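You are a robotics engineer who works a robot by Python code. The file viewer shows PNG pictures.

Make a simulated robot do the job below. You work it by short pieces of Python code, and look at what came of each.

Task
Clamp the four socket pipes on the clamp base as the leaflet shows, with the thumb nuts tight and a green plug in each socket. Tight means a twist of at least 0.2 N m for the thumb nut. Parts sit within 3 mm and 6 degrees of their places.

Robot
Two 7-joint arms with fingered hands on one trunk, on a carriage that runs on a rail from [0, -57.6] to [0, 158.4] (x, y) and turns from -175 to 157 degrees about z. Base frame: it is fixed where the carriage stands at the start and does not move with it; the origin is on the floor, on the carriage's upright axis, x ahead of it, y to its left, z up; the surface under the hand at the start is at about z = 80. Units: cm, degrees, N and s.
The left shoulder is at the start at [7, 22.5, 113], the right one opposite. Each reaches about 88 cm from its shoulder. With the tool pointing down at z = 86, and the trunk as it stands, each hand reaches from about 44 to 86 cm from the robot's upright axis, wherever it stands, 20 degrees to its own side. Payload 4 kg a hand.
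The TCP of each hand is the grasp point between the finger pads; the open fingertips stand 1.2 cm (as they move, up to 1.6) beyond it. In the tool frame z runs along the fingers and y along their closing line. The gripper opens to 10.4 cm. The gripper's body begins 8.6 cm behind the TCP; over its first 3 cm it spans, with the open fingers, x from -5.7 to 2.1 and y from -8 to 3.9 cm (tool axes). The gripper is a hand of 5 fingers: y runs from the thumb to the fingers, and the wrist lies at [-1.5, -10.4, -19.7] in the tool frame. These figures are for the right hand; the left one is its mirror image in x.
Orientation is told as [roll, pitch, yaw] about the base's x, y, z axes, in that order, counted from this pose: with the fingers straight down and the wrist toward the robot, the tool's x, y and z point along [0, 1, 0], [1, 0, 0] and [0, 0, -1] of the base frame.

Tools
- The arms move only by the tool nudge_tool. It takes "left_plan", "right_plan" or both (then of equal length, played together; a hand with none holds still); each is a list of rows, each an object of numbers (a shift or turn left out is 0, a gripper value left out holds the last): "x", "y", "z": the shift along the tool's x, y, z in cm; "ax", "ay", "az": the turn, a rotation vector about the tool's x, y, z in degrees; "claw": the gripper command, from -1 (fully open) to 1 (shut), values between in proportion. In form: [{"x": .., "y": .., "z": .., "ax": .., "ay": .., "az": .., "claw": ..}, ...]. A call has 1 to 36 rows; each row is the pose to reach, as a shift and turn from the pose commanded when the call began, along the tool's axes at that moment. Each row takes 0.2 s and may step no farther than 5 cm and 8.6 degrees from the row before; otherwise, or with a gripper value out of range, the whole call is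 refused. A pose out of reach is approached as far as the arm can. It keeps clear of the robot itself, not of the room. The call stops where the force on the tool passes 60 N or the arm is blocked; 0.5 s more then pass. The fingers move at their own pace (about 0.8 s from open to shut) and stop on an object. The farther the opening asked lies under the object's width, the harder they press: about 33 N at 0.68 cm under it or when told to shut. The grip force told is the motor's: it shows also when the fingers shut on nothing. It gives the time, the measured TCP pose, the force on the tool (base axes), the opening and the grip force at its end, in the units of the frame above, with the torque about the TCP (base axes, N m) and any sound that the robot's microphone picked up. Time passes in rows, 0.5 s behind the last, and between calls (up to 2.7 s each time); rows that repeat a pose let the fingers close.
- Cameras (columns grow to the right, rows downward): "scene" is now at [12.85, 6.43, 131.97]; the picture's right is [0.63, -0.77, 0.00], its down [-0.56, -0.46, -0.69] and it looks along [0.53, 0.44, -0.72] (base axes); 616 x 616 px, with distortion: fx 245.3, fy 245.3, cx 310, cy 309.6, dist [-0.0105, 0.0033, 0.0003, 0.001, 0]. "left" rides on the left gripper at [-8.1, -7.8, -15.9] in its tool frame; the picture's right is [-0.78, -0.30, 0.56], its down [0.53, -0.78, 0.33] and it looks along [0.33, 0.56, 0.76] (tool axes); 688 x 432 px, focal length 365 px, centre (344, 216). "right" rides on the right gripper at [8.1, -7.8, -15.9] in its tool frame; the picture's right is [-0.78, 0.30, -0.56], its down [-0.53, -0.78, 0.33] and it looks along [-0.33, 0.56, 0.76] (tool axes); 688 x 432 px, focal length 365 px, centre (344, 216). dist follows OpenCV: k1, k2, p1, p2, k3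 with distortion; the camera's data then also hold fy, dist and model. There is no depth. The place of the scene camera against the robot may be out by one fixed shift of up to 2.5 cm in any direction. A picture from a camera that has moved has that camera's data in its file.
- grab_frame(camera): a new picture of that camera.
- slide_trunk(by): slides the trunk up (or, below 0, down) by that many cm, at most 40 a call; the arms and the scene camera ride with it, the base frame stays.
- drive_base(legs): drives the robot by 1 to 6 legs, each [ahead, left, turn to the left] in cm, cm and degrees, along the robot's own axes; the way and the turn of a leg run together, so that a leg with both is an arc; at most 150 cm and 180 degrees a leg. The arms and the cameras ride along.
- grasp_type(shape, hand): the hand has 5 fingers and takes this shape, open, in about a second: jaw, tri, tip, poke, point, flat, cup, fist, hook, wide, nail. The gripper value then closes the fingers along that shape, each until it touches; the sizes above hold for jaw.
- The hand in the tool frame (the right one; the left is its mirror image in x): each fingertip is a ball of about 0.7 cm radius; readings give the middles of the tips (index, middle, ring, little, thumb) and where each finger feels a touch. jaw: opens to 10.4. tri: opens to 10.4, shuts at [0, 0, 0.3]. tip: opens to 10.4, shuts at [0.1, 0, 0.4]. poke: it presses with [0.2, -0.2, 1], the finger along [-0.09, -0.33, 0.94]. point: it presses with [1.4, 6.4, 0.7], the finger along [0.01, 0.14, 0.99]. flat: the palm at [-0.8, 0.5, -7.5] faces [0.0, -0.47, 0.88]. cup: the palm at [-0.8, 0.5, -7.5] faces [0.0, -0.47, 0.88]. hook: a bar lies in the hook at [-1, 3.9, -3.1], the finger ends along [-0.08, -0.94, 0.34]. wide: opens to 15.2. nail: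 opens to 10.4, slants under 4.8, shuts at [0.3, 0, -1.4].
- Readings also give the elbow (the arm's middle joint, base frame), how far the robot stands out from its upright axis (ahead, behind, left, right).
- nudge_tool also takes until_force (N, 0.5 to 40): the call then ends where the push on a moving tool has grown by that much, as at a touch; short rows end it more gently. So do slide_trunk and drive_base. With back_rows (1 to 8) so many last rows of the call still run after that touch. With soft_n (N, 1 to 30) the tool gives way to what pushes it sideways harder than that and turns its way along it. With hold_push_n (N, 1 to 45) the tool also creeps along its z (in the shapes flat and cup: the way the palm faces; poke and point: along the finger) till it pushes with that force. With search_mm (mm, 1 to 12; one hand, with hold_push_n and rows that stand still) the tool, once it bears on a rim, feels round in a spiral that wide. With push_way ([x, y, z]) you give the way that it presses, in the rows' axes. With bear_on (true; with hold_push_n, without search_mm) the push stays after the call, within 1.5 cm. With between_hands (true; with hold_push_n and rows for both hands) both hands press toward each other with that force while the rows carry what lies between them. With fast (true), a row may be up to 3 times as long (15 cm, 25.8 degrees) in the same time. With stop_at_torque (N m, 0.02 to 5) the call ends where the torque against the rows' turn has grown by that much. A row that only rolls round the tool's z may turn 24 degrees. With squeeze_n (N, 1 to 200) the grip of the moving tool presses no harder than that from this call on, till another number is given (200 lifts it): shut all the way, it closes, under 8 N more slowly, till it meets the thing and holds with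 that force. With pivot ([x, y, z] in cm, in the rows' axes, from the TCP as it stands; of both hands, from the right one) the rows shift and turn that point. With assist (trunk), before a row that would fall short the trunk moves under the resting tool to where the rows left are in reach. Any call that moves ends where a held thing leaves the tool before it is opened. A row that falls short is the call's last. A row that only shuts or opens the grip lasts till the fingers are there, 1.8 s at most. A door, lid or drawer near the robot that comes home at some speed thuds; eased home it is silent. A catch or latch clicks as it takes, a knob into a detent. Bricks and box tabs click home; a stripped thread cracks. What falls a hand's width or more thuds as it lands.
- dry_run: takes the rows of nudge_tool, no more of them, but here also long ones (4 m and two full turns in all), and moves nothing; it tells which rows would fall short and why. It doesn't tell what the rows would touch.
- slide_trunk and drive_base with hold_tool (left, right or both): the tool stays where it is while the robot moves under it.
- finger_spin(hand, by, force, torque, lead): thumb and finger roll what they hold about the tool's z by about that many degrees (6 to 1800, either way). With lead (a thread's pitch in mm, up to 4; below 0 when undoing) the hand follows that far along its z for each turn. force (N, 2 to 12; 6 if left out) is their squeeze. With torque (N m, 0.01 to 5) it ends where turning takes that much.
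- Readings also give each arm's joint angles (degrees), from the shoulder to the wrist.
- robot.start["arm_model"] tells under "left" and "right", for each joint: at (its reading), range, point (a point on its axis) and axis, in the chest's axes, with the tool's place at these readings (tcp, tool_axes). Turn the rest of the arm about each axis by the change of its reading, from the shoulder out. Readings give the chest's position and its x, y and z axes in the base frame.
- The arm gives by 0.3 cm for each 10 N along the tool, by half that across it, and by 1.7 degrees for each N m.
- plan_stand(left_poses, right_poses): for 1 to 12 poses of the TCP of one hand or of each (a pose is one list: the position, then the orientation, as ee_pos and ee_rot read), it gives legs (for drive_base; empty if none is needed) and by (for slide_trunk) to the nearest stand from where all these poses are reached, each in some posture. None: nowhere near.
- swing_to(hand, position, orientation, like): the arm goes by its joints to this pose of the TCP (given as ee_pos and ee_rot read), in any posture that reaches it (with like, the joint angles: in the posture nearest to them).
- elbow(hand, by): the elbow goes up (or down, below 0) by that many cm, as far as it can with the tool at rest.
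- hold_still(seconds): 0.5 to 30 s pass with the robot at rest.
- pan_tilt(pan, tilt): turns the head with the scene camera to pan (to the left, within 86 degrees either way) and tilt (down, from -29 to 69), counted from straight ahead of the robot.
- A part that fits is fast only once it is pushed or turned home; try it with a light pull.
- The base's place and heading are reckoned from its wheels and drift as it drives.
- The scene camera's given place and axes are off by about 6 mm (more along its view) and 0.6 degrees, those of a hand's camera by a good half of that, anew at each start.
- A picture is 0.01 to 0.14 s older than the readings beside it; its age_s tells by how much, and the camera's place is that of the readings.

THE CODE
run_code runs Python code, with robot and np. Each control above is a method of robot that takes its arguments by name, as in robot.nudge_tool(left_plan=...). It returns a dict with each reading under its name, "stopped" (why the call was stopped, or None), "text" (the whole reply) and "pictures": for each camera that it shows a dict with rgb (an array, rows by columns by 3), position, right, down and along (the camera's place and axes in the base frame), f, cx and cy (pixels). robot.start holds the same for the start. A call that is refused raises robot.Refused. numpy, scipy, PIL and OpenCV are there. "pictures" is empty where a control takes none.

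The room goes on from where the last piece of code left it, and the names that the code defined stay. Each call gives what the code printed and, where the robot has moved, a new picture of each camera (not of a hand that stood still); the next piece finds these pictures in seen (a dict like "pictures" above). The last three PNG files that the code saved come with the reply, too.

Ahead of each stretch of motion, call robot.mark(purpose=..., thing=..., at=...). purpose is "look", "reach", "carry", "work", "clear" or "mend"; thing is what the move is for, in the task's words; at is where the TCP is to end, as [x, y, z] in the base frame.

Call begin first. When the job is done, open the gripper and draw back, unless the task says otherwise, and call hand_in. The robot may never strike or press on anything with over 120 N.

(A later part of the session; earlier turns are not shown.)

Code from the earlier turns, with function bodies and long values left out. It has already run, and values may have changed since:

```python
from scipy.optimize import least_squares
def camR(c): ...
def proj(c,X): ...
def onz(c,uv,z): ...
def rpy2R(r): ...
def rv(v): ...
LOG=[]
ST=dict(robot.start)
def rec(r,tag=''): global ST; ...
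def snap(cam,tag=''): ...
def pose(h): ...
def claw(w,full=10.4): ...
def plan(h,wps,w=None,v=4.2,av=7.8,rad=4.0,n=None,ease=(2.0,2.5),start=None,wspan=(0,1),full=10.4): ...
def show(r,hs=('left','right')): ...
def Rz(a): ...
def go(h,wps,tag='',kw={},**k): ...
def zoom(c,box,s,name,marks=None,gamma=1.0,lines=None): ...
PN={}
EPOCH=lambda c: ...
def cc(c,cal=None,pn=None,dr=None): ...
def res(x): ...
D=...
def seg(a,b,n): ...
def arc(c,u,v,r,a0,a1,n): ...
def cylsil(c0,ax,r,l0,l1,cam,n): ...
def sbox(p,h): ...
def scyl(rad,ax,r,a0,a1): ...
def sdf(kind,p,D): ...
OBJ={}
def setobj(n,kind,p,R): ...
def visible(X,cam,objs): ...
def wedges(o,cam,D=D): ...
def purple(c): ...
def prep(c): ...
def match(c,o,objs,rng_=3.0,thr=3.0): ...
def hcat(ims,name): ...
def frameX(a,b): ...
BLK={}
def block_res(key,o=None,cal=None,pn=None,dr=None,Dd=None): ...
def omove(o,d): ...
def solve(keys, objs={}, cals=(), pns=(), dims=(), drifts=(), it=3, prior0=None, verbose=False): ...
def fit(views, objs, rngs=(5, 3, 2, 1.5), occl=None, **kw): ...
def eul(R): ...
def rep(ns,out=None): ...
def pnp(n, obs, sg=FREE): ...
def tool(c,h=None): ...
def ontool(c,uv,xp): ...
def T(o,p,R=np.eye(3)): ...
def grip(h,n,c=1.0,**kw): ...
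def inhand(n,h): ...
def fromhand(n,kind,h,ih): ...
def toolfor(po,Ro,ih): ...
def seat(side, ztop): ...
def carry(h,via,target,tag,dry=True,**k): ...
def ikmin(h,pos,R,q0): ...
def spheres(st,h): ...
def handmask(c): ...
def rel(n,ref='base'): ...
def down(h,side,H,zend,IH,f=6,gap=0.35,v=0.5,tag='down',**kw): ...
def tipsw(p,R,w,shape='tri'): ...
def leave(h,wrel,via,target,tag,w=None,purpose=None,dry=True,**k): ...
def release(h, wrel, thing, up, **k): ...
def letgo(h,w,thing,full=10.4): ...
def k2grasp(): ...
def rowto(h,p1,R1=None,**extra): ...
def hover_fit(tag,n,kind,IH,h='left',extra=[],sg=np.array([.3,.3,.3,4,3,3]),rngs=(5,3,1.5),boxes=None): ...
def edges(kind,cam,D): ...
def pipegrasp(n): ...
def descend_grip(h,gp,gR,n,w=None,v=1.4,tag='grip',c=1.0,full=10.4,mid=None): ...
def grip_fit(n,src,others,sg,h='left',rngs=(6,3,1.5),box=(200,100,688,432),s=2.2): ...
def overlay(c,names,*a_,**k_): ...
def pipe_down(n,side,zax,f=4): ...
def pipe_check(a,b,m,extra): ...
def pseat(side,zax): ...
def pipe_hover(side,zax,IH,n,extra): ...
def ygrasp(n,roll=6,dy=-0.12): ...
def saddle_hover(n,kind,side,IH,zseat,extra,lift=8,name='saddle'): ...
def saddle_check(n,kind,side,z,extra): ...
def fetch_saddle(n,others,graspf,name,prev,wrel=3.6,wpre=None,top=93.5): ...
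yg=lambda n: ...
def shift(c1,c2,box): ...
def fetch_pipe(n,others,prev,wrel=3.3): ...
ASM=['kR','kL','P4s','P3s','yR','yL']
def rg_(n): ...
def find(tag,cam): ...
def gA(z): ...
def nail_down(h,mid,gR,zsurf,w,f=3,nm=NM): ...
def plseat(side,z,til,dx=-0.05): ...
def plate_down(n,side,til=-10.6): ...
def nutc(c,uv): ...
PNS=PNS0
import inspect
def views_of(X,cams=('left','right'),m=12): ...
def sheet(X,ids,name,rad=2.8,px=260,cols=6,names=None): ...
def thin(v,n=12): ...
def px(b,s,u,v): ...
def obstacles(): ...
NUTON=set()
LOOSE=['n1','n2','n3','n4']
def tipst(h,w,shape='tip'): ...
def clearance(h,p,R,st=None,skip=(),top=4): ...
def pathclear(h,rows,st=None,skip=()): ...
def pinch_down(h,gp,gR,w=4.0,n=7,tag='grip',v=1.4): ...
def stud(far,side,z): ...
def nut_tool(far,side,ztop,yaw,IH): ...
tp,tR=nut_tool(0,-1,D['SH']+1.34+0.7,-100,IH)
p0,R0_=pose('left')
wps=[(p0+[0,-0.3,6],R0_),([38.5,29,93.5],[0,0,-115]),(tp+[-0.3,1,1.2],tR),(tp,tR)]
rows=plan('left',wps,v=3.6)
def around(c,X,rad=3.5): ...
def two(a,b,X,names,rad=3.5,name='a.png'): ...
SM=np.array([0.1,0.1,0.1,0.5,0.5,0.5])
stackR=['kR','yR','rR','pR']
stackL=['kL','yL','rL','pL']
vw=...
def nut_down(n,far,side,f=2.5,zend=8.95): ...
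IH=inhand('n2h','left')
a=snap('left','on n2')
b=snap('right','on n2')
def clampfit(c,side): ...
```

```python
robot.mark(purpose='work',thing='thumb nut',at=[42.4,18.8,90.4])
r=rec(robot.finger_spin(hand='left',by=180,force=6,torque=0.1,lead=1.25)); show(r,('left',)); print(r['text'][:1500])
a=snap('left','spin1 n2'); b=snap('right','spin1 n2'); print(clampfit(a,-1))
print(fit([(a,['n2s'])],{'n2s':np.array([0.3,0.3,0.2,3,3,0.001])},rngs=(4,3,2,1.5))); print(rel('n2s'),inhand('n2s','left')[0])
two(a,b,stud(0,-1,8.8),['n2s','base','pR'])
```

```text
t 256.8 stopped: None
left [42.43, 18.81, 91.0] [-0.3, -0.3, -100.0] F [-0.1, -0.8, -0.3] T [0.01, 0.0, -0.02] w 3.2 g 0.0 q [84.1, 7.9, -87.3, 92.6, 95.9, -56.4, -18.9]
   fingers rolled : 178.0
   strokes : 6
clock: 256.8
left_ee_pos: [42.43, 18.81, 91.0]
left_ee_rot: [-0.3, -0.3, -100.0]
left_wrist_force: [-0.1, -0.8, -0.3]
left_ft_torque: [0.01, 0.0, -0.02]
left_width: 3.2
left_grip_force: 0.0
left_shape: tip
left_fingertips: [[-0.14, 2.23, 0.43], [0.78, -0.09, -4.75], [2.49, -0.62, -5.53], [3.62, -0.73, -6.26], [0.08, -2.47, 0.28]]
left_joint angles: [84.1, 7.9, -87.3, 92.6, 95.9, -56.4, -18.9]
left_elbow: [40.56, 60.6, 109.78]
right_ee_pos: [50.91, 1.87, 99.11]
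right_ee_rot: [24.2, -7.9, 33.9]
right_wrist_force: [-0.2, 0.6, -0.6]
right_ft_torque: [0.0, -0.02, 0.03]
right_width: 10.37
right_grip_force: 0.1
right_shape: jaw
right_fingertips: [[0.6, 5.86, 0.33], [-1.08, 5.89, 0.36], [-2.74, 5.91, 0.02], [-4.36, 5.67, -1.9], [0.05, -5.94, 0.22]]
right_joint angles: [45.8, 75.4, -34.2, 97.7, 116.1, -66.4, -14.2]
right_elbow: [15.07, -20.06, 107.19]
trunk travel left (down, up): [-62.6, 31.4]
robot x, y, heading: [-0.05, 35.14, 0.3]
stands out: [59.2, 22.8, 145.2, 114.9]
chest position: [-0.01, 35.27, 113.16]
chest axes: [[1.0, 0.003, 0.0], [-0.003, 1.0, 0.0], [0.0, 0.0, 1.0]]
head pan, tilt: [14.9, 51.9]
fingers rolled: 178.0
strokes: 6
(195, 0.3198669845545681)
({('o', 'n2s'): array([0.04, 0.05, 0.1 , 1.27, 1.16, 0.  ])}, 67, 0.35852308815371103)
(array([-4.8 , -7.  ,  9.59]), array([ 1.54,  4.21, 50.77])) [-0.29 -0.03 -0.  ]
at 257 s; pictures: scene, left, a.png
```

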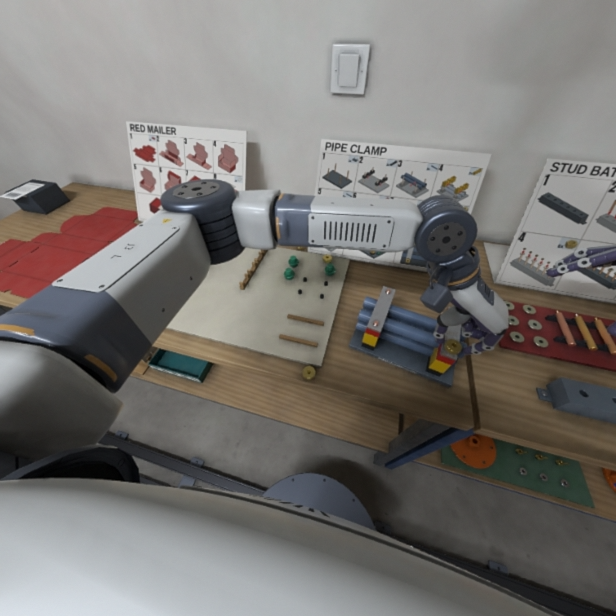

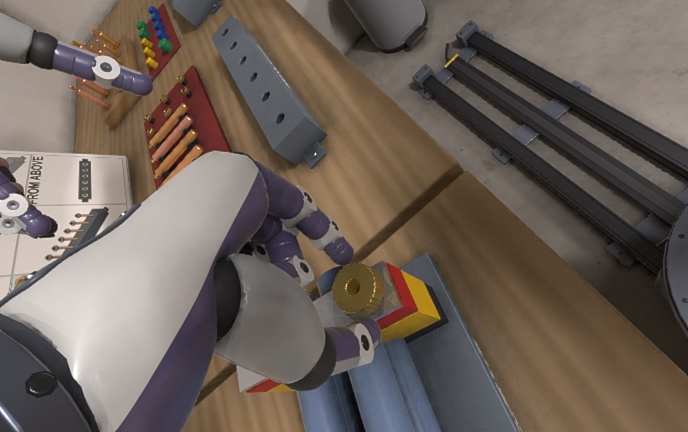

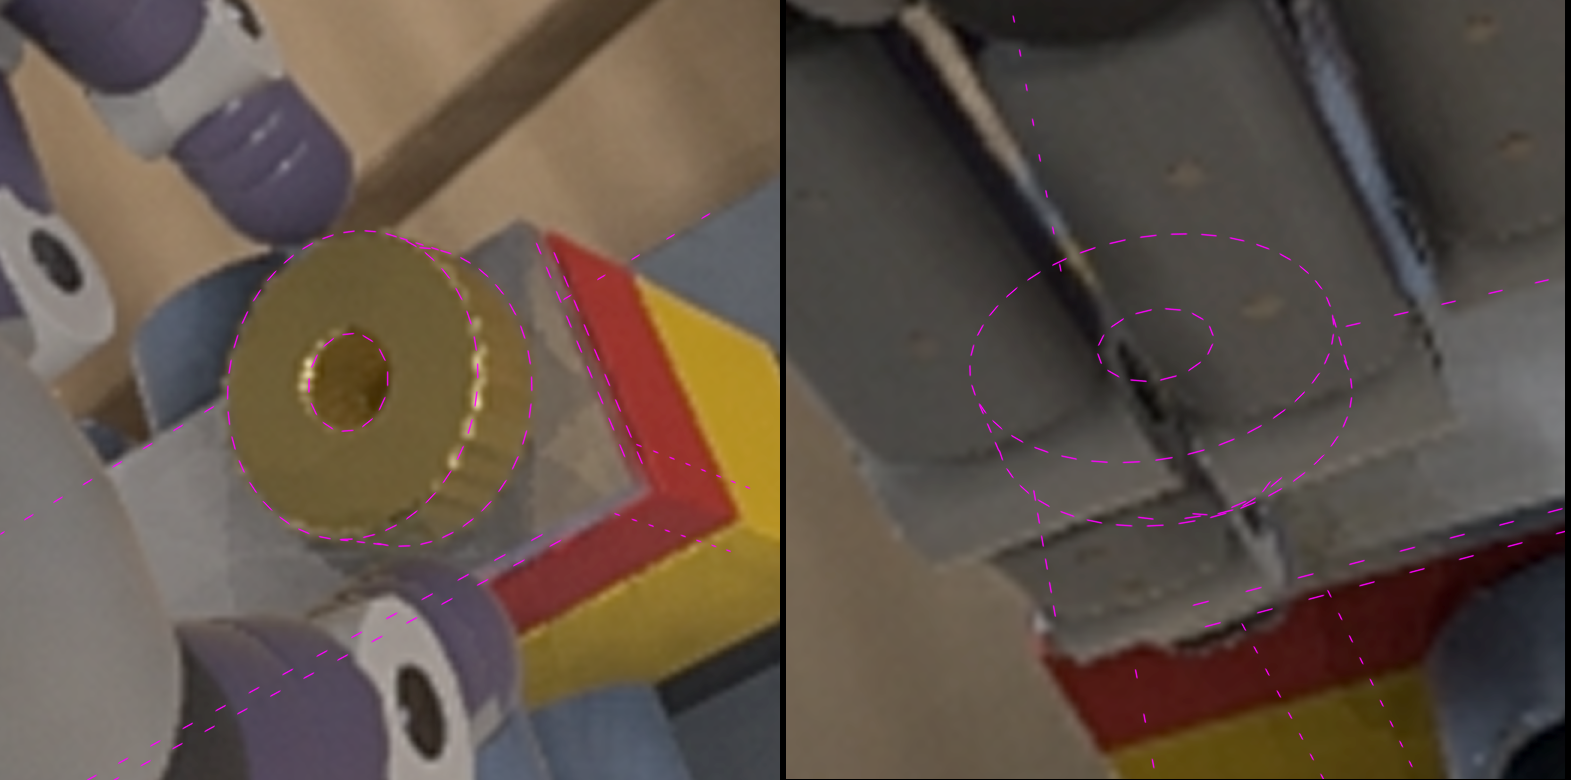

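```python
def spin(n,far,side,by=900,torque=0.1,lead=1.25,force=6,tag='spin'):
    r=rec(robot.finger_spin(hand='left',by=by,force=force,torque=torque,lead=lead)); show(r,('left',)); print(r['text'].split('head pan, tilt')[1])
    a=snap('left',tag+' '+n); b=snap('right',tag+' '+n); print(clampfit(a,side),np.round(PN[a['id']],2))
    p,R=pose('left'); s=stud(far,side,0); setobj(n,'nut',[s[0],s[1],p[2]],OBJ['base']['R'])
    fit([(a,[n])],{n:np.array([0.03,0.03,0.4,0.3,0.3,0.001])},rngs=(5,4,3,2,1.5)); print(rel(n),inhand(n,'left')[0])
    two(a,b,stud(far,side,8.0),[n,'base','pR' if side<0 else 'pL','rR' if side<0 else 'rL'],rad=4.5); return a,b
a,b=spin('n2s',0,-1)
```

```text
t 306.7 stopped: None
left [42.29, 18.83, 90.77] [-0.3, -0.3, -100.0] F [-0.6, 0.0, -0.3] T [0.02, 0.01, -0.02] w 2.79 g 0.1 q [83.8, 7.9, -87.5, 92.5, 95.7, -56.2, -19.0]
   left_mean force : [0.4, -0.47, 0.31]
   right_mean force : [0.01, 0.12, 0.05]
   fingers rolled : 899.0
   strokes : 24
: [14.9, 51.9]
fingers rolled: 899.0
strokes: 24
(193, 0.32099668759154143) [-0.06 -0.03 -0.01 -0.04  0.03 -0.05]
(array([-4.81, -7.  ,  9.11]), array([-0.05, -0.04,  0.  ])) [-0.15 -0.03  0.24]
at 307 s; pictures: scene, left, a.png
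```

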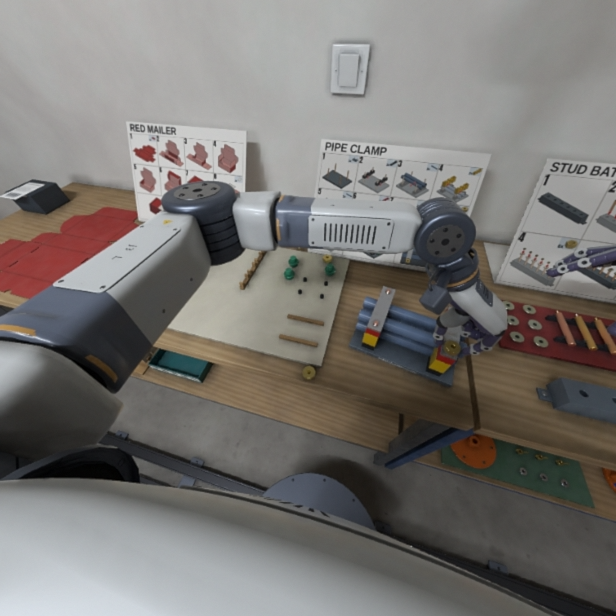

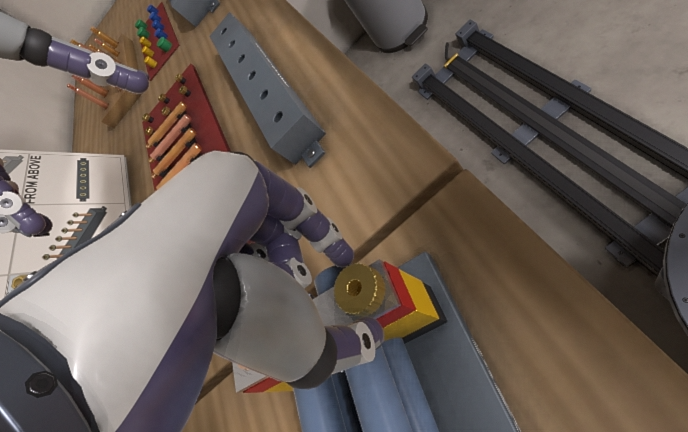

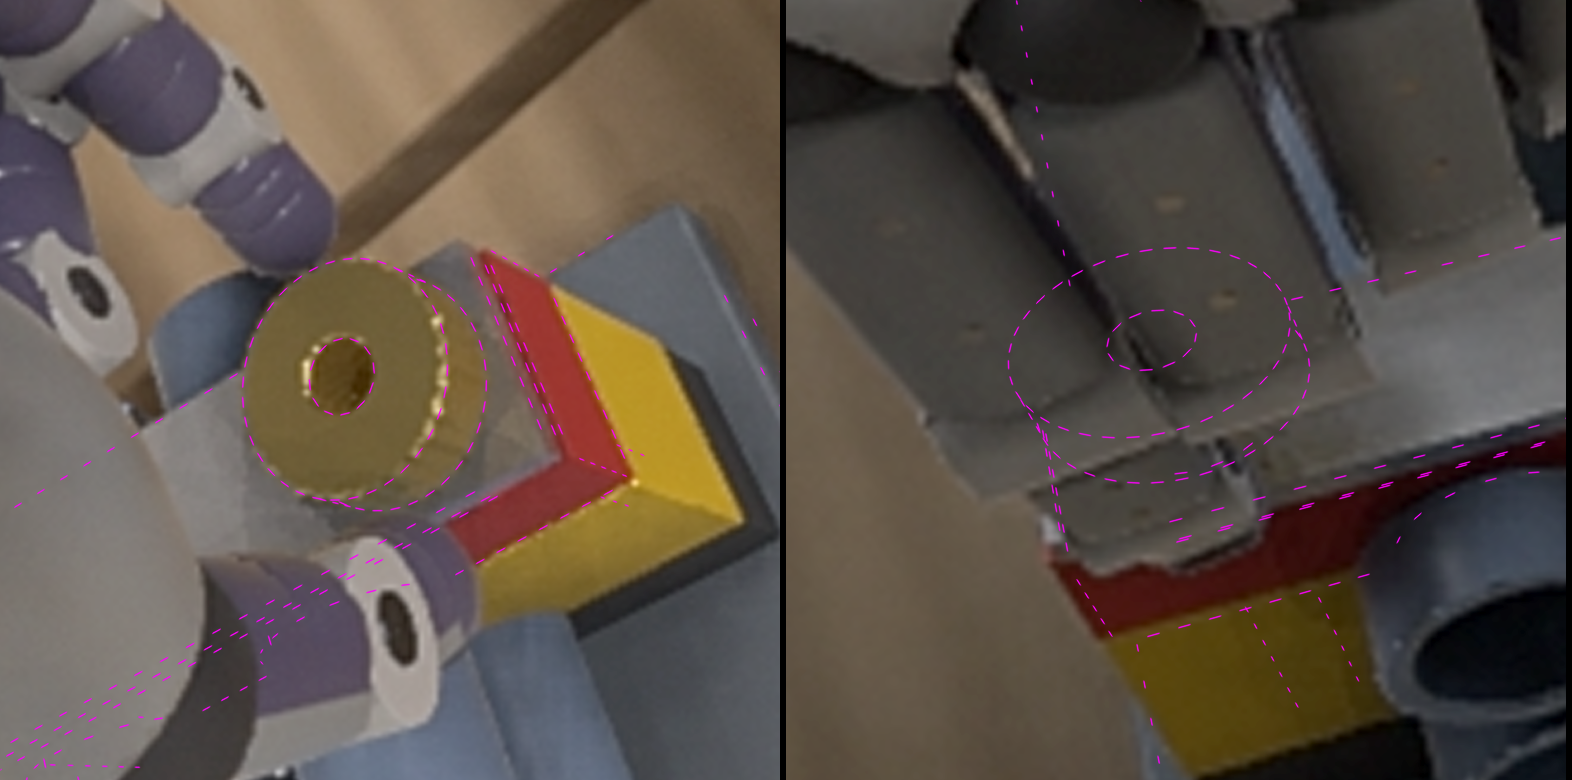

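```python
r=rec(robot.nudge_tool(left_plan=[{'x':-0.1,'z':0.28}])); show(r,('left',))
a,b=spin('n2s',0,-1,by=540,torque=0.06,lead=2.0)
print(fit([(b,stackR+['base'])],{n:np.array([0.1,0.1,0.3,1,3,0.5]) for n in stackR},rngs=(3,2,1.5),occl=ASM+['base'])[1:])
for n in stackR: print(n,rel(n))
```

```text
t 307.2 stopped: None
left [42.31, 18.86, 90.48] [-0.3, -0.3, -100.0] F [0.0, -0.6, 0.4] T [0.0, 0.03, 0.0] w 2.82 g 0.1 q [83.5, 8.0, -87.7, 92.9, 95.3, -56.0, -18.9]
   left joints allow a turn about the tool's z of : [90.0, -150.0]
t 322.1 stopped: the twist at the wrist rose to the torque asked for
left [42.36, 18.81, 90.26] [-0.3, -0.3, -100.0] F [0.6, -0.4, 0.0] T [0.0, -0.04, 0.0] w 2.36 g 0.0 q [83.4, 8.0, -87.8, 92.8, 95.2, -55.9, -19.0]
   left_mean force : [-0.09, 0.29, 0.14]
   right_mean force : [-0.04, 0.04, -0.08]
   fingers rolled : 224.0
   strokes : 6
: [14.9, 51.9]
fingers rolled: 224.0
strokes: 6
stopped: the twist at the wrist rose to the torque asked for
(209, 0.34730942502608775) [-0.05 -0.07 -0.03 -0.1   0.03 -0.07]
(array([-4.82, -7.  ,  9.06]), array([-0.06, -0.01,  0.  ])) [-0.24 -0.04 -0.22]
(289, 0.2554498289227028)
kR (array([-0.15, -6.84,  1.91]), array([-0.36,  0.11,  0.39]))
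yR (array([-0.18, -6.89,  5.56]), array([-0.12, -0.02,  0.34]))
rR (array([-0.18, -6.91,  7.27]), array([1.65, 0.05, 0.41]))
pR (array([-0.12, -7.03,  7.78]), array([ 0.91, -0.78, -0.1 ]))
at 322 s; pictures: scene, left, a.png
```

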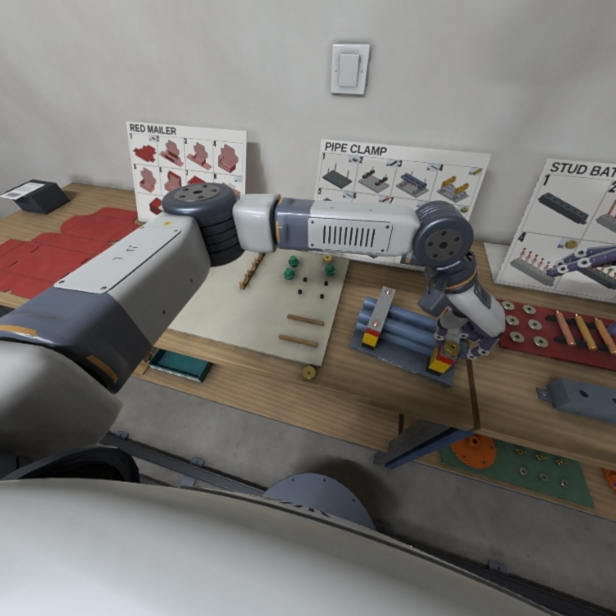

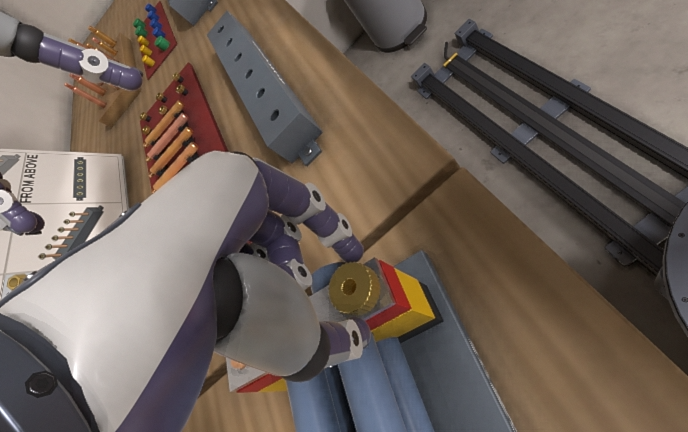

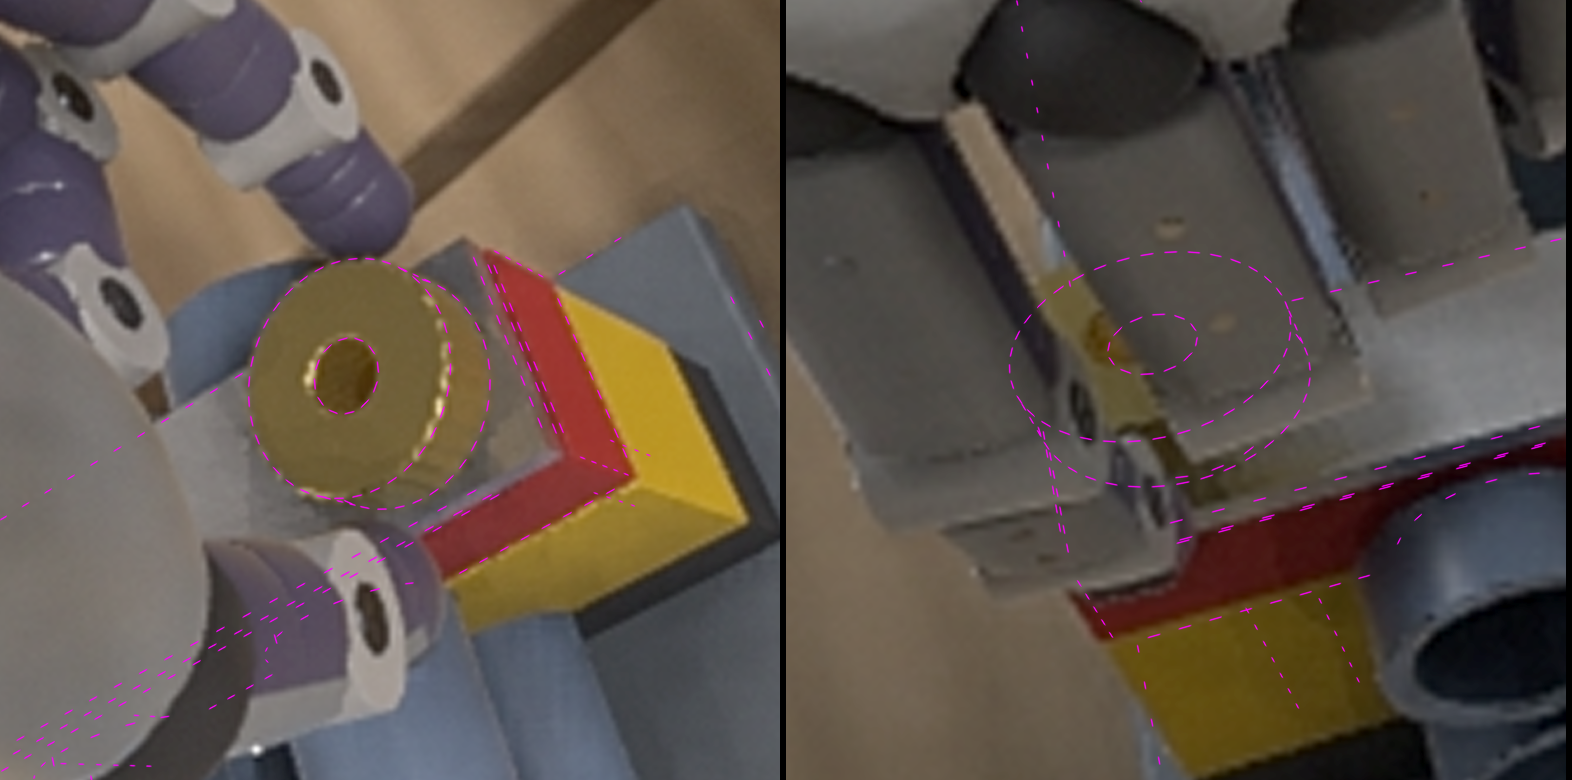

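```python
for n,(p_,e_) in {'kR':([-0.05,-6.92,1.82],[-0.18,-0.04,0.28]),'yR':([-0.06,-6.96,5.46],[0.67,0.14,0.15]),'rR':([-0.05,-6.99,7.21],[0.65,0.11,0.29]),'pR':([0,-7.05,7.69],[0.36,-0.36,-0.16])}.items():
    pp,RR=T(OBJ['base'],p_,rv(e_)); OBJ[n].update(p=pp,R=RR)
a0=a;b0=b
r=rec(robot.finger_spin(hand='left',by=180,force=12,torque=0.3)); show(r,('left',)); print(r['text'].split('head pan, tilt')[1]); print(ST['left_fingertips'])
a=snap('left','tight n2'); b=snap('right','tight n2'); print(clampfit(a,-1),np.round(PN[a['id']],2))
hcat([zoom(b0,(0,60,300,330),2.6,None,gamma=0.8),zoom(b,(0,60,300,330),2.6,None,gamma=0.8)],'a.png')
hcat([overlay(c,['n2s','base','rR'],(280,200,520,430),3.3,save=False) for c in(a0,a)],'b.png')
```

```text
t 365.1 stopped: it turns too hard, or the strokes slip, at about 0.01 N m
left [43.57, 18.74, 90.16] [0.0, -1.0, -77.9] F [0.6, 0.2, -1.3] T [0.0, 0.0, 0.01] w 4.33 g 0.0 q [86.1, 9.7, -92.1, 99.4, 76.5, -50.9, 15.2]
   fingers rolled : 67.0
   strokes : 2
: [14.9, 51.9]
fingers rolled: 67.0
strokes: 2
stopped: it turns too hard, or the strokes slip, at about 0.01 N m
[[0.03, 2.76, 0.41], [0.93, -0.41, -4.7], [2.51, -0.69, -5.54], [3.62, -0.86, -6.19], [-0.02, -2.94, 0.26]]
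(137, 0.6346074114451973) [ 0.04  0.01  0.01  0.03 -0.07  0.  ]
at 365 s; pictures: scene, left, a.png, b.png
```

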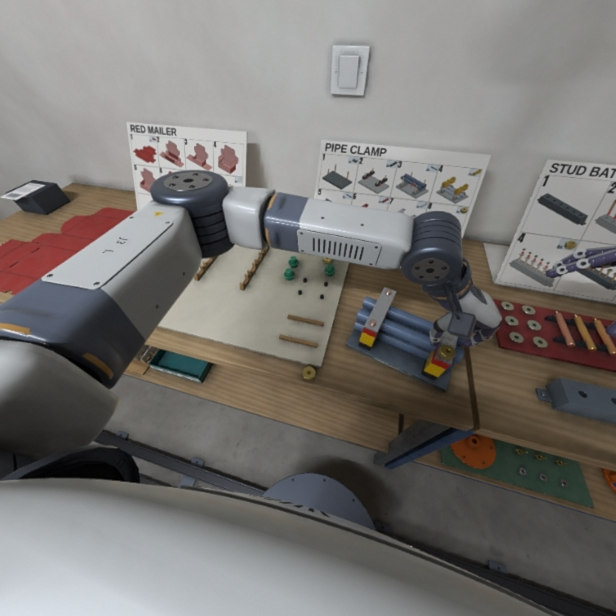

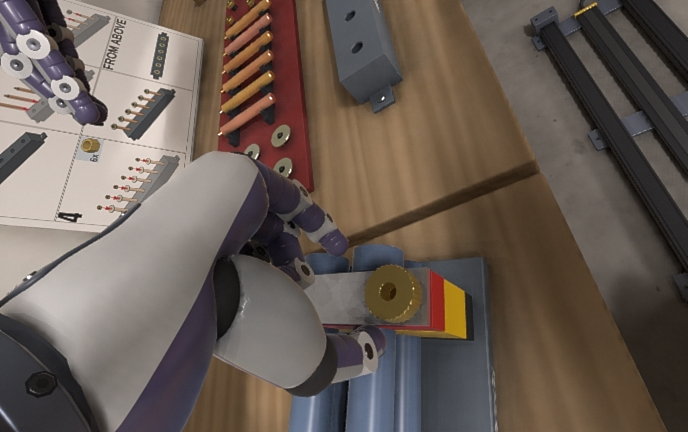

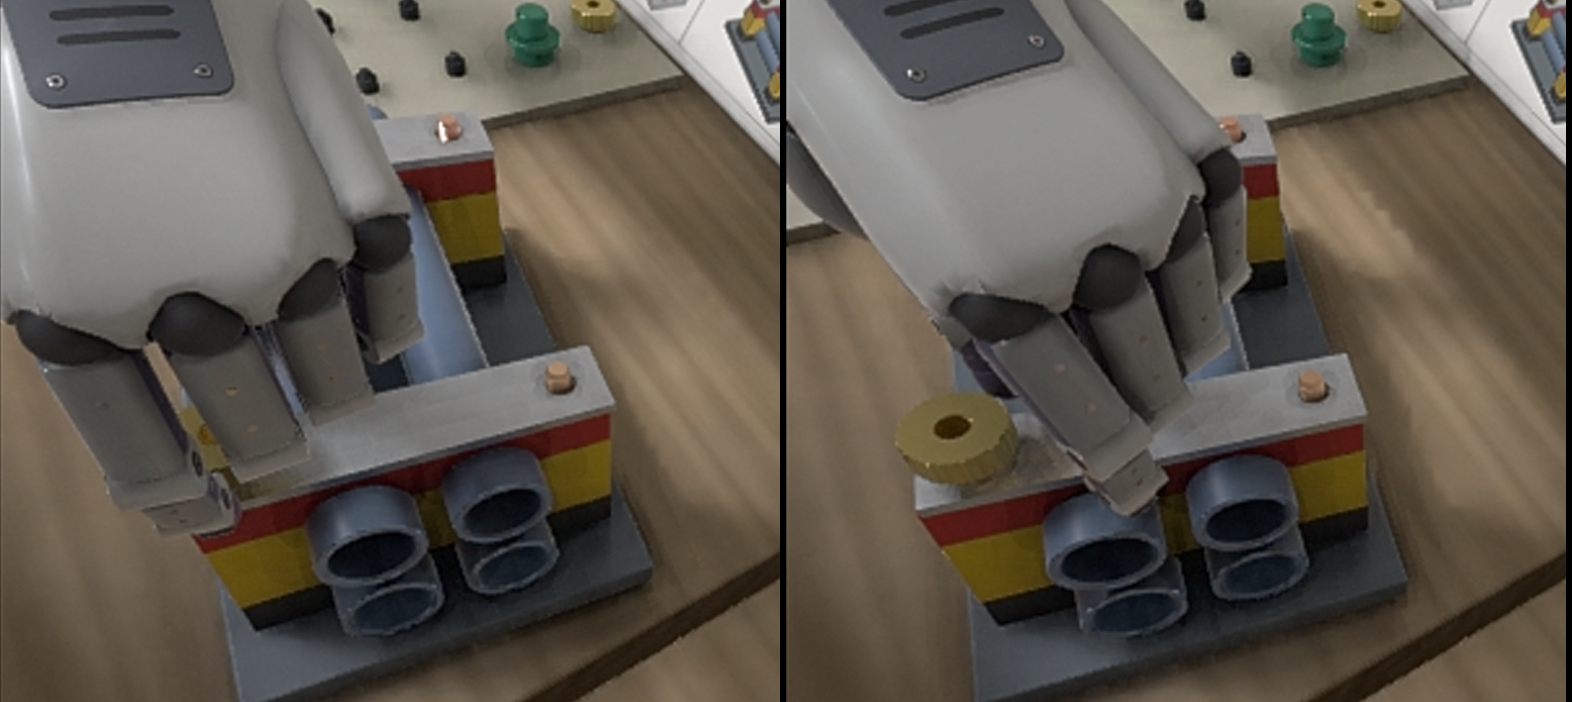

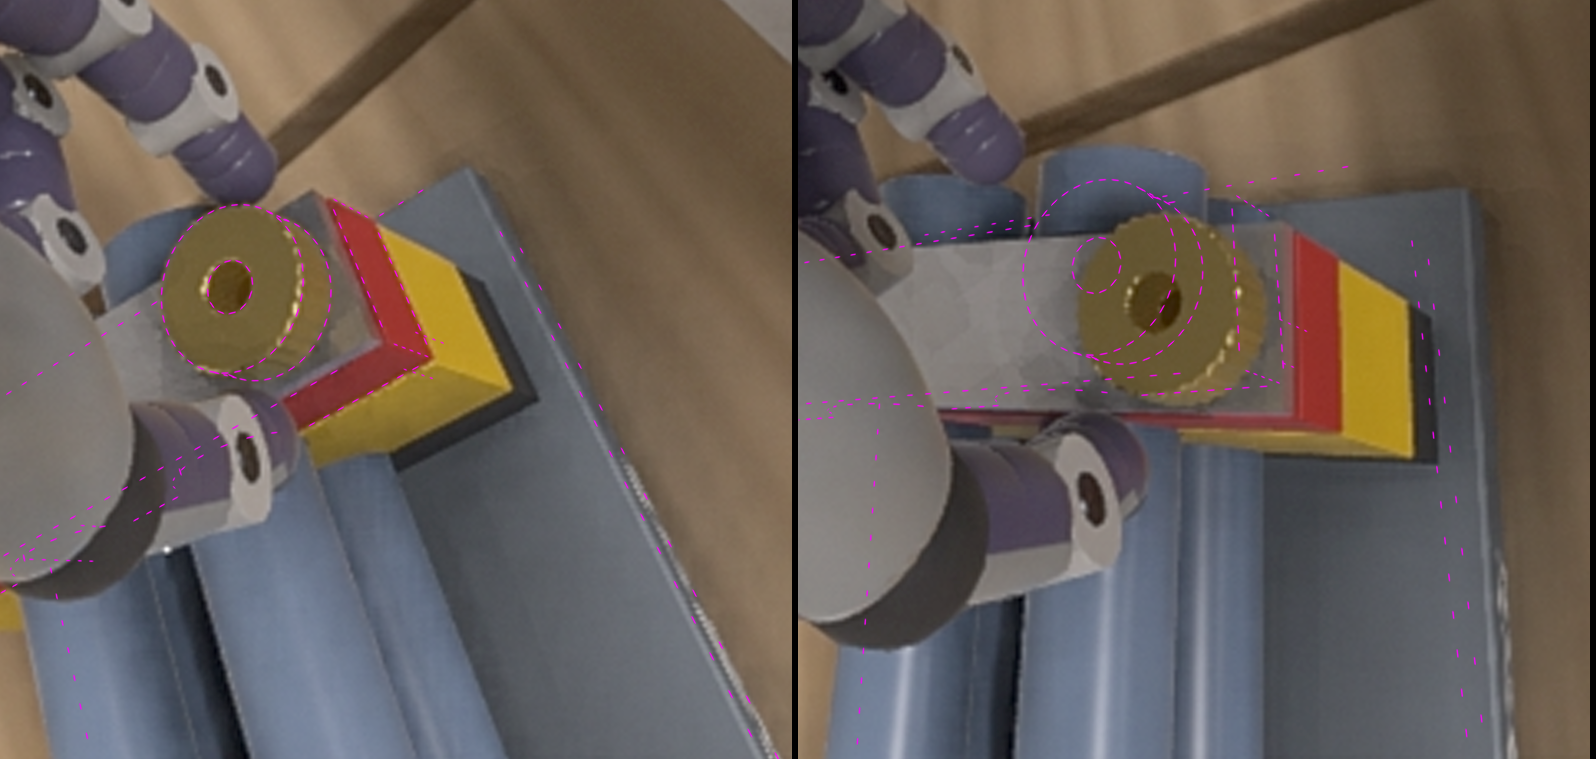

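```python
ASM.append('n2s'); NUTON.add((False,-1))
def moveasm(d):
    B0=dict(OBJ['base']); R=Rz(d[2])
    for n in ['base']+ASM:
        o=OBJ[n]; OBJ[n]={**o,'p':B0['p']+R@(o['p']-B0['p'])+[d[0],d[1],0],'R':R@o['R']}
def asmfit(pics,names,rngs=(5,3,2,1.5),pn=True):
    for rg in rngs:
        oc={n:OBJ[n] for n in ASM+['base']}; keys=[]
        for c in pics:
            for n in names:
                BLK[(c['id'],n)]=match(c,OBJ[n],oc,rg)[:4]
                if len(BLK[(c['id'],n)][0]): keys.append((c['id'],n))
        B0=OBJ['base']['p']
        def f(x):
            R=Rz(x[2]); out=[]
            for k in keys:
                o=OBJ[k[1]]; j=[c['id'] for c in pics].index(k[0])
                r=block_res(k,o={**o,'p':B0+R@(o['p']-B0)+[x[0],x[1],0],'R':R@o['R']},pn=x[3+6*j:9+6*j]); out.append(np.sqrt(BLK[k][3])*np.sign(r)*0.6*np.sqrt(np.log1p((r/0.6)**2))/0.9)
            return np.r_[np.concatenate(out),x[3:]/np.tile(PNS,len(pics))]
        s=least_squares(f,np.zeros(3+6*len(pics)),diff_step=None,x_scale=0.1,max_nfev=12); moveasm(s.x[:3])
        for j,c in enumerate(pics): PN[c['id']]=s.x[3+6*j:9+6*j]
    print('base',OBJ['base']['p'],eul(OBJ['base']['R']),'n',len(s.fun),'med',round(np.median(np.abs(s.fun)),2),[np.round(PN[c['id']],2) for c in pics])
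BASE0=dict(OBJ['base']); PN.pop(a['id'],None)
sN=onz(cc(a),px((280,200),3.3,1153-798,300),81.41+9.05); sF=onz(cc(b),px((0,60),2.6,1312-786,380),81.41+8.34); print(sN,sF,np.linalg.norm((sN-sF)[:2]))
yaw=np.degrees(np.arctan2(*(sF-sN)[1::-1])); moveasm([0,0,yaw-eul(OBJ['base']['R'])[2]]); moveasm(np.r_[(sN-stud(0,-1,9))[:2],0])
asmfit([a,b],['base']+stackR+stackL+['n2s'])
hcat([overlay(a,['base','n2s']+stackR,(280,200,520,430),3.3,save=False),overlay(b,['base','n2s']+stackR+stackL,(0,60,300,330),2.8,save=False)],'a.png')
```

```text
[41.25 19.66 90.46] [50.4  17.43 89.75] 9.421431104161693
base [47.53 25.34 81.41] [  0.     0.   -14.11] n 691 med 0.29 [array([-0.04,  0.01, -0.01,  0.01,  0.09,  0.  ]), array([ 0.04, -0.01, -0.04, -0.07, -0.04, -0.07])]
at 365 s; pictures: a.png
```

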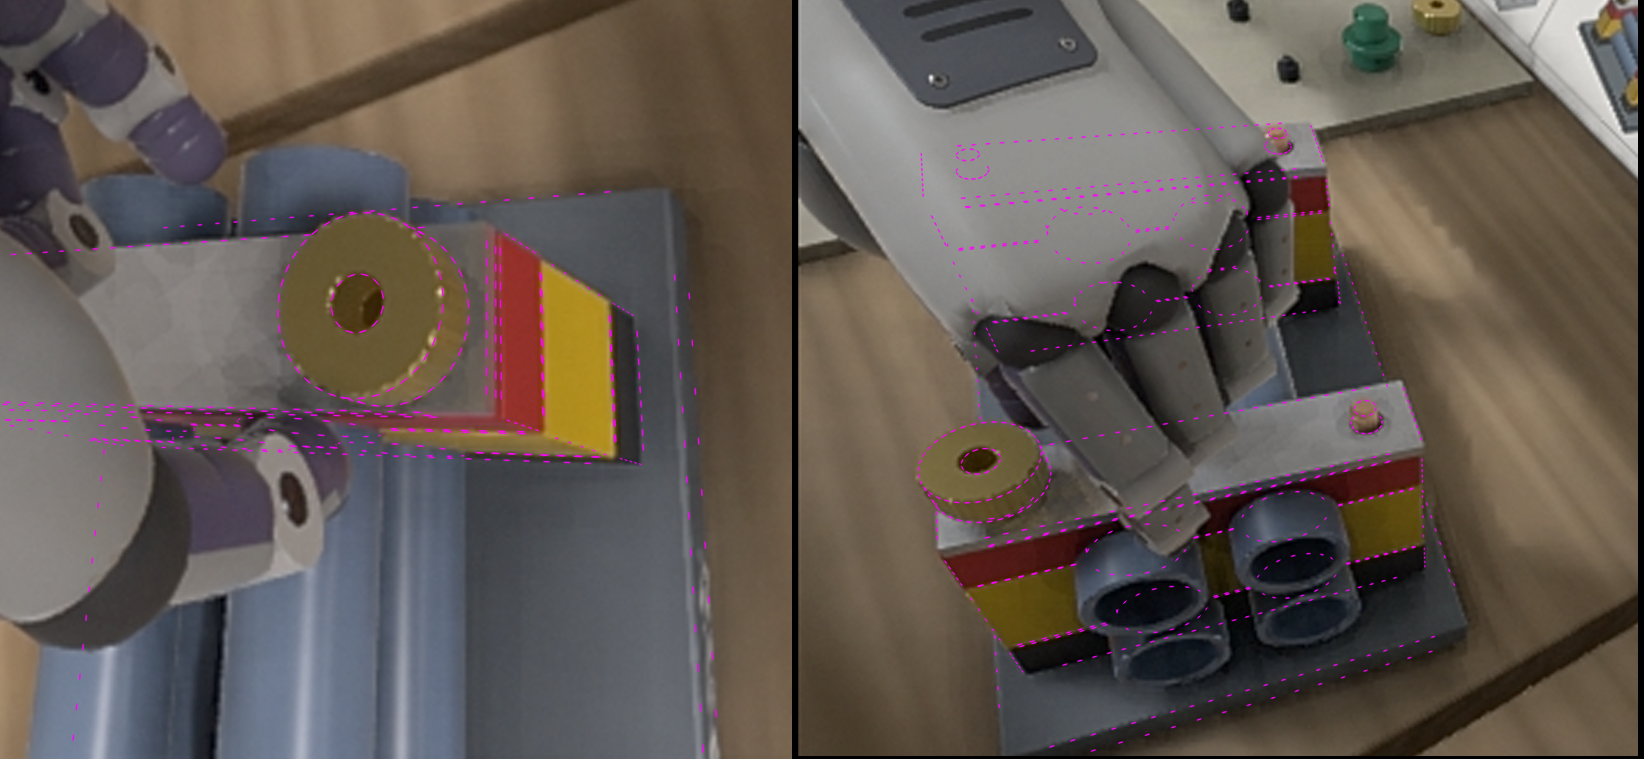

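```python
seenw=set()
for c in LOG:
    st=c['st']
    if c['cam']=='left':
        key=(st.get('left_shape'),round(st['left_width']*2)/2)
        if key not in seenw and key[0] in('tri','jaw'): seenw.add(key); print(c['id'],c['tag'],key[0],st['left_width'],st['left_grip_force'],np.round(st['left_fingertips'],2).tolist(),st.get('left_touch'))
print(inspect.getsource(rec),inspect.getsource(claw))
```

```text
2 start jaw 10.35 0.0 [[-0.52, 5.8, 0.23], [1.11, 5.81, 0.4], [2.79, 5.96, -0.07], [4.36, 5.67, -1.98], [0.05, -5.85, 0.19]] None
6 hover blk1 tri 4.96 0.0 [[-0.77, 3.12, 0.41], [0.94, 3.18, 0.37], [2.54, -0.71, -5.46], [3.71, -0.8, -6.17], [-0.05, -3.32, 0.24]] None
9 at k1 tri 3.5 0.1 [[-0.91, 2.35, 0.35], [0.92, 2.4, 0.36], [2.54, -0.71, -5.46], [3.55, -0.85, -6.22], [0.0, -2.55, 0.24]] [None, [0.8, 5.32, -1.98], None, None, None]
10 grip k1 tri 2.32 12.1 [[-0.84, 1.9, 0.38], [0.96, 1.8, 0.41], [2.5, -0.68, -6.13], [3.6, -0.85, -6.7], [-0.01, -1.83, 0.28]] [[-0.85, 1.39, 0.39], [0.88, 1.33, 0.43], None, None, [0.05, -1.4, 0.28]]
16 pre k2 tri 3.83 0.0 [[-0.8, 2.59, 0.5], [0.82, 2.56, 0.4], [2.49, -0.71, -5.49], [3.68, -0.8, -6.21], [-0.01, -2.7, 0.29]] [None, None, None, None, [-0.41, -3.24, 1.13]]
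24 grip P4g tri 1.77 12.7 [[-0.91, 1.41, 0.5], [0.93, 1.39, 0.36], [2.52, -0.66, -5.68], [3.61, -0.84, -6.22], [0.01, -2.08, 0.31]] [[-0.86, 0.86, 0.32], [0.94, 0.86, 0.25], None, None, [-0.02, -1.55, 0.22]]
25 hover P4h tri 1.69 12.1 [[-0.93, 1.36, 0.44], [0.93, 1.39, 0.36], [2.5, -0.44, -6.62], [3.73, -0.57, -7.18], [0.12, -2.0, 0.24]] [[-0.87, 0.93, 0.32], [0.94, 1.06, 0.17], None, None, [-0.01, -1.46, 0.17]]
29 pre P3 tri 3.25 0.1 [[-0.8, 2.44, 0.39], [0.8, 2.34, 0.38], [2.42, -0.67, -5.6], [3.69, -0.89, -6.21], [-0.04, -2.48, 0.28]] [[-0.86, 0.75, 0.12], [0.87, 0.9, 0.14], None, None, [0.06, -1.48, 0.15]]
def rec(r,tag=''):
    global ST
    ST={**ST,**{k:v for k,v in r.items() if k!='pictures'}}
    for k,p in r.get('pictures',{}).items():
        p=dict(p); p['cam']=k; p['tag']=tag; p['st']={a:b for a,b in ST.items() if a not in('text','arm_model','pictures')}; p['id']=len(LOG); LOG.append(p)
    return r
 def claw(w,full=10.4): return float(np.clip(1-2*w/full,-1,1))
at 365 s; pictures: none, as the robot has not moved
```

```python
def tri_pose(far,side,yaw,z=9.05):
    R=rpy2R([0,0,yaw]); return stud(far,side,z)-R@[0,0.05,0],R
gp,gR=tri_pose(0,-1,-85)
robot.mark(purpose='mend',thing='thumb nut',at=[float(x) for x in gp])
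go('left',[(gp+[0,0,1.0],gR)],v=1.5,av=4)
r=rec(robot.grasp_type(shape='tri',hand='left')); show(r,('left',))
rows=plan('left',[(gp,gR)],n=3,w=3.8,wspan=(0,0.01)); rows.append(dict(rows[-1]))
r=rec(robot.nudge_tool(left_plan=rows)); show(r,('left',)); print(ST['left_fingertips'])
a=snap('left','tri n2'); print(clampfit(a,-1),np.round(PN[a['id']],2))
def nut_in_tool(c,far,side,z=9.05):
    k1=cc(c); k0=cc(c,pn=np.zeros(6)); X=stud(far,side,z)
    X0=np.array(k0['position'])+camR(k0).T@camR(k1)@(X-k1['position']); p,R=tool(c); return R.T@(X0-p)
print(nut_in_tool(a,0,-1))
overlay(a,['n2s','rR'],(260,180,460,380),4)
```

```text
4 rows t 366.2 stopped: None
left [41.23, 19.95, 91.47] [0.1, -0.2, -84.8] F [0.0, 0.6, -1.1] T [0.02, 0.04, 0.02] w 4.33 g 0.0 q [87.2, 11.2, -90.9, 102.8, 81.8, -52.4, 8.4]
   left joints allow a turn about the tool's z of : [120.0, -140.0]
t 367.1 stopped: None
left [41.2, 19.95, 91.47] [-0.1, 0.1, -84.9] F [-0.7, -0.6, -0.1] T [0.04, 0.04, 0.01] w 9.56 g 0.0 q [87.2, 11.1, -90.8, 102.6, 82.2, -52.6, 8.0]
t 368.5 stopped: None
left [41.14, 19.68, 90.33] [-0.1, 0.1, -84.9] F [1.2, 0.3, 0.9] T [0.03, -0.01, 0.02] w 3.95 g 0.1 q [86.5, 10.8, -92.3, 102.4, 80.9, -51.2, 8.4]
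   left joints allow a turn about the tool's z of : [120.0, -140.0]
[[-0.79, 2.6, 0.4], [0.89, 2.6, 0.38], [2.51, -0.69, -5.54], [3.62, -0.86, -6.19], [0.03, -2.67, 0.42]]
(186, 0.32252430080452454) [-0.01 -0.08  0.01 -0.16 -0.01 -0.04]
[ 0.04 -0.17 -0.1 ]
at 368 s; pictures: scene, left, a.png
```

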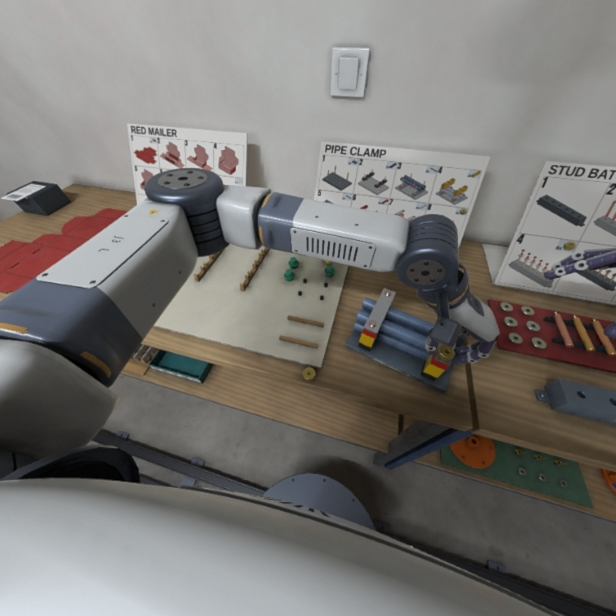

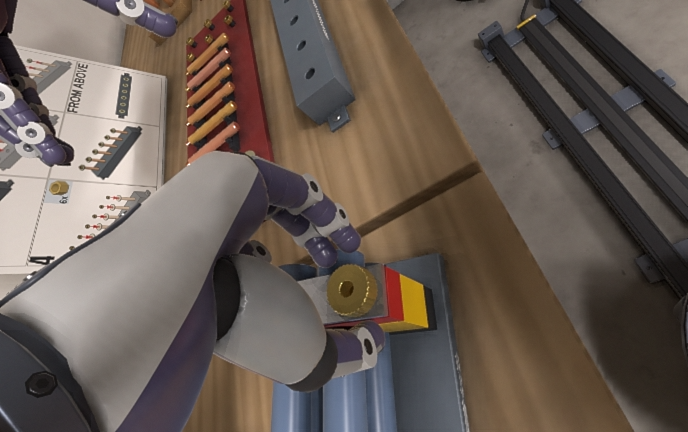

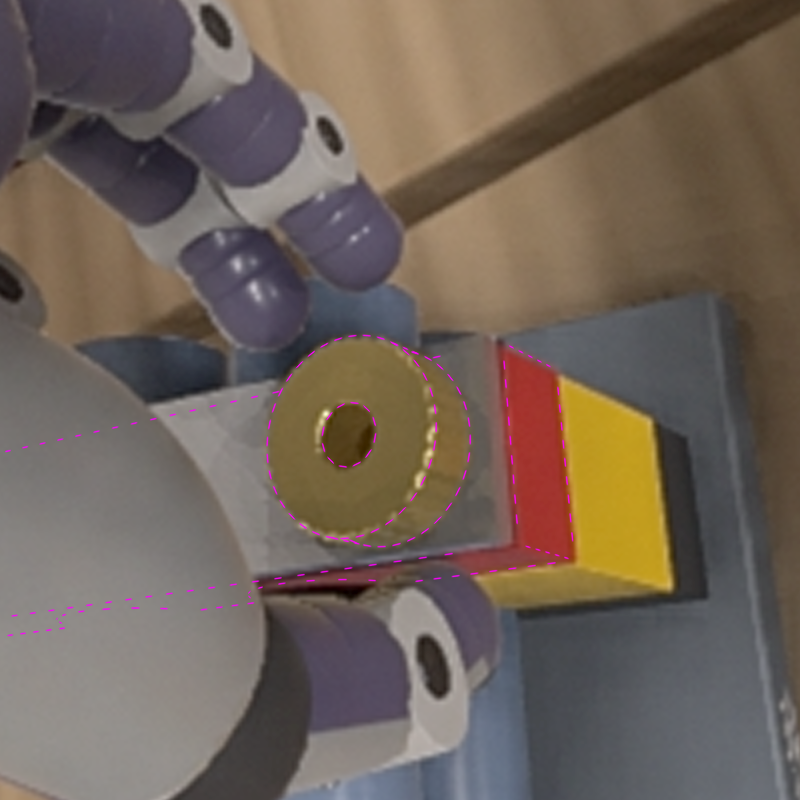

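```python
r=rec(robot.nudge_tool(left_plan=[{'y':-0.24,'z':-0.08,'claw':claw(3.4)},{'y':-0.24,'z':-0.08,'claw':1},{'y':-0.24,'z':-0.08},{'y':-0.24,'z':-0.08},{'y':-0.24,'z':-0.08}],squeeze_n=22)); show(r,('left',)); print(ST['left_fingertips'])
a=snap('left','tri grip n2'); print(clampfit(a,-1),np.round(PN[a['id']],2)); print(nut_in_tool(a,0,-1))
overlay(a,['n2s','rR'],(260,180,460,380),4)
```

```text
t 371.0 stopped: None
left [41.13, 19.9, 90.49] [-0.1, 0.1, -84.9] F [1.2, -2.5, -0.8] T [-0.06, 0.01, 0.03] w 1.94 g 15.0 q [86.5, 11.2, -92.2, 102.9, 80.9, -51.2, 8.5]
   left_mean force : [0.54, -0.83, -0.1]
   left_touch : [[-0.67, 1.18, 0.36], [0.66, 1.26, 0.44], None, None, [-0.08, -1.2, 0.25]]
   right_mean force : [-0.2, 0.1, 0.22]
   left joints allow a turn about the tool's z of : [120.0, -140.0]
[[-0.88, 1.61, 0.43], [0.84, 1.74, 0.39], [2.51, -0.56, -6.47], [3.62, -0.54, -7.02], [0.05, -1.69, 0.3]]
(171, 0.32780530980156636) [-0.06 -0.01 -0.05  0.    0.05 -0.04]
[ 0.09  0.17 -0.03]
at 371 s; pictures: scene, left, a.png
```

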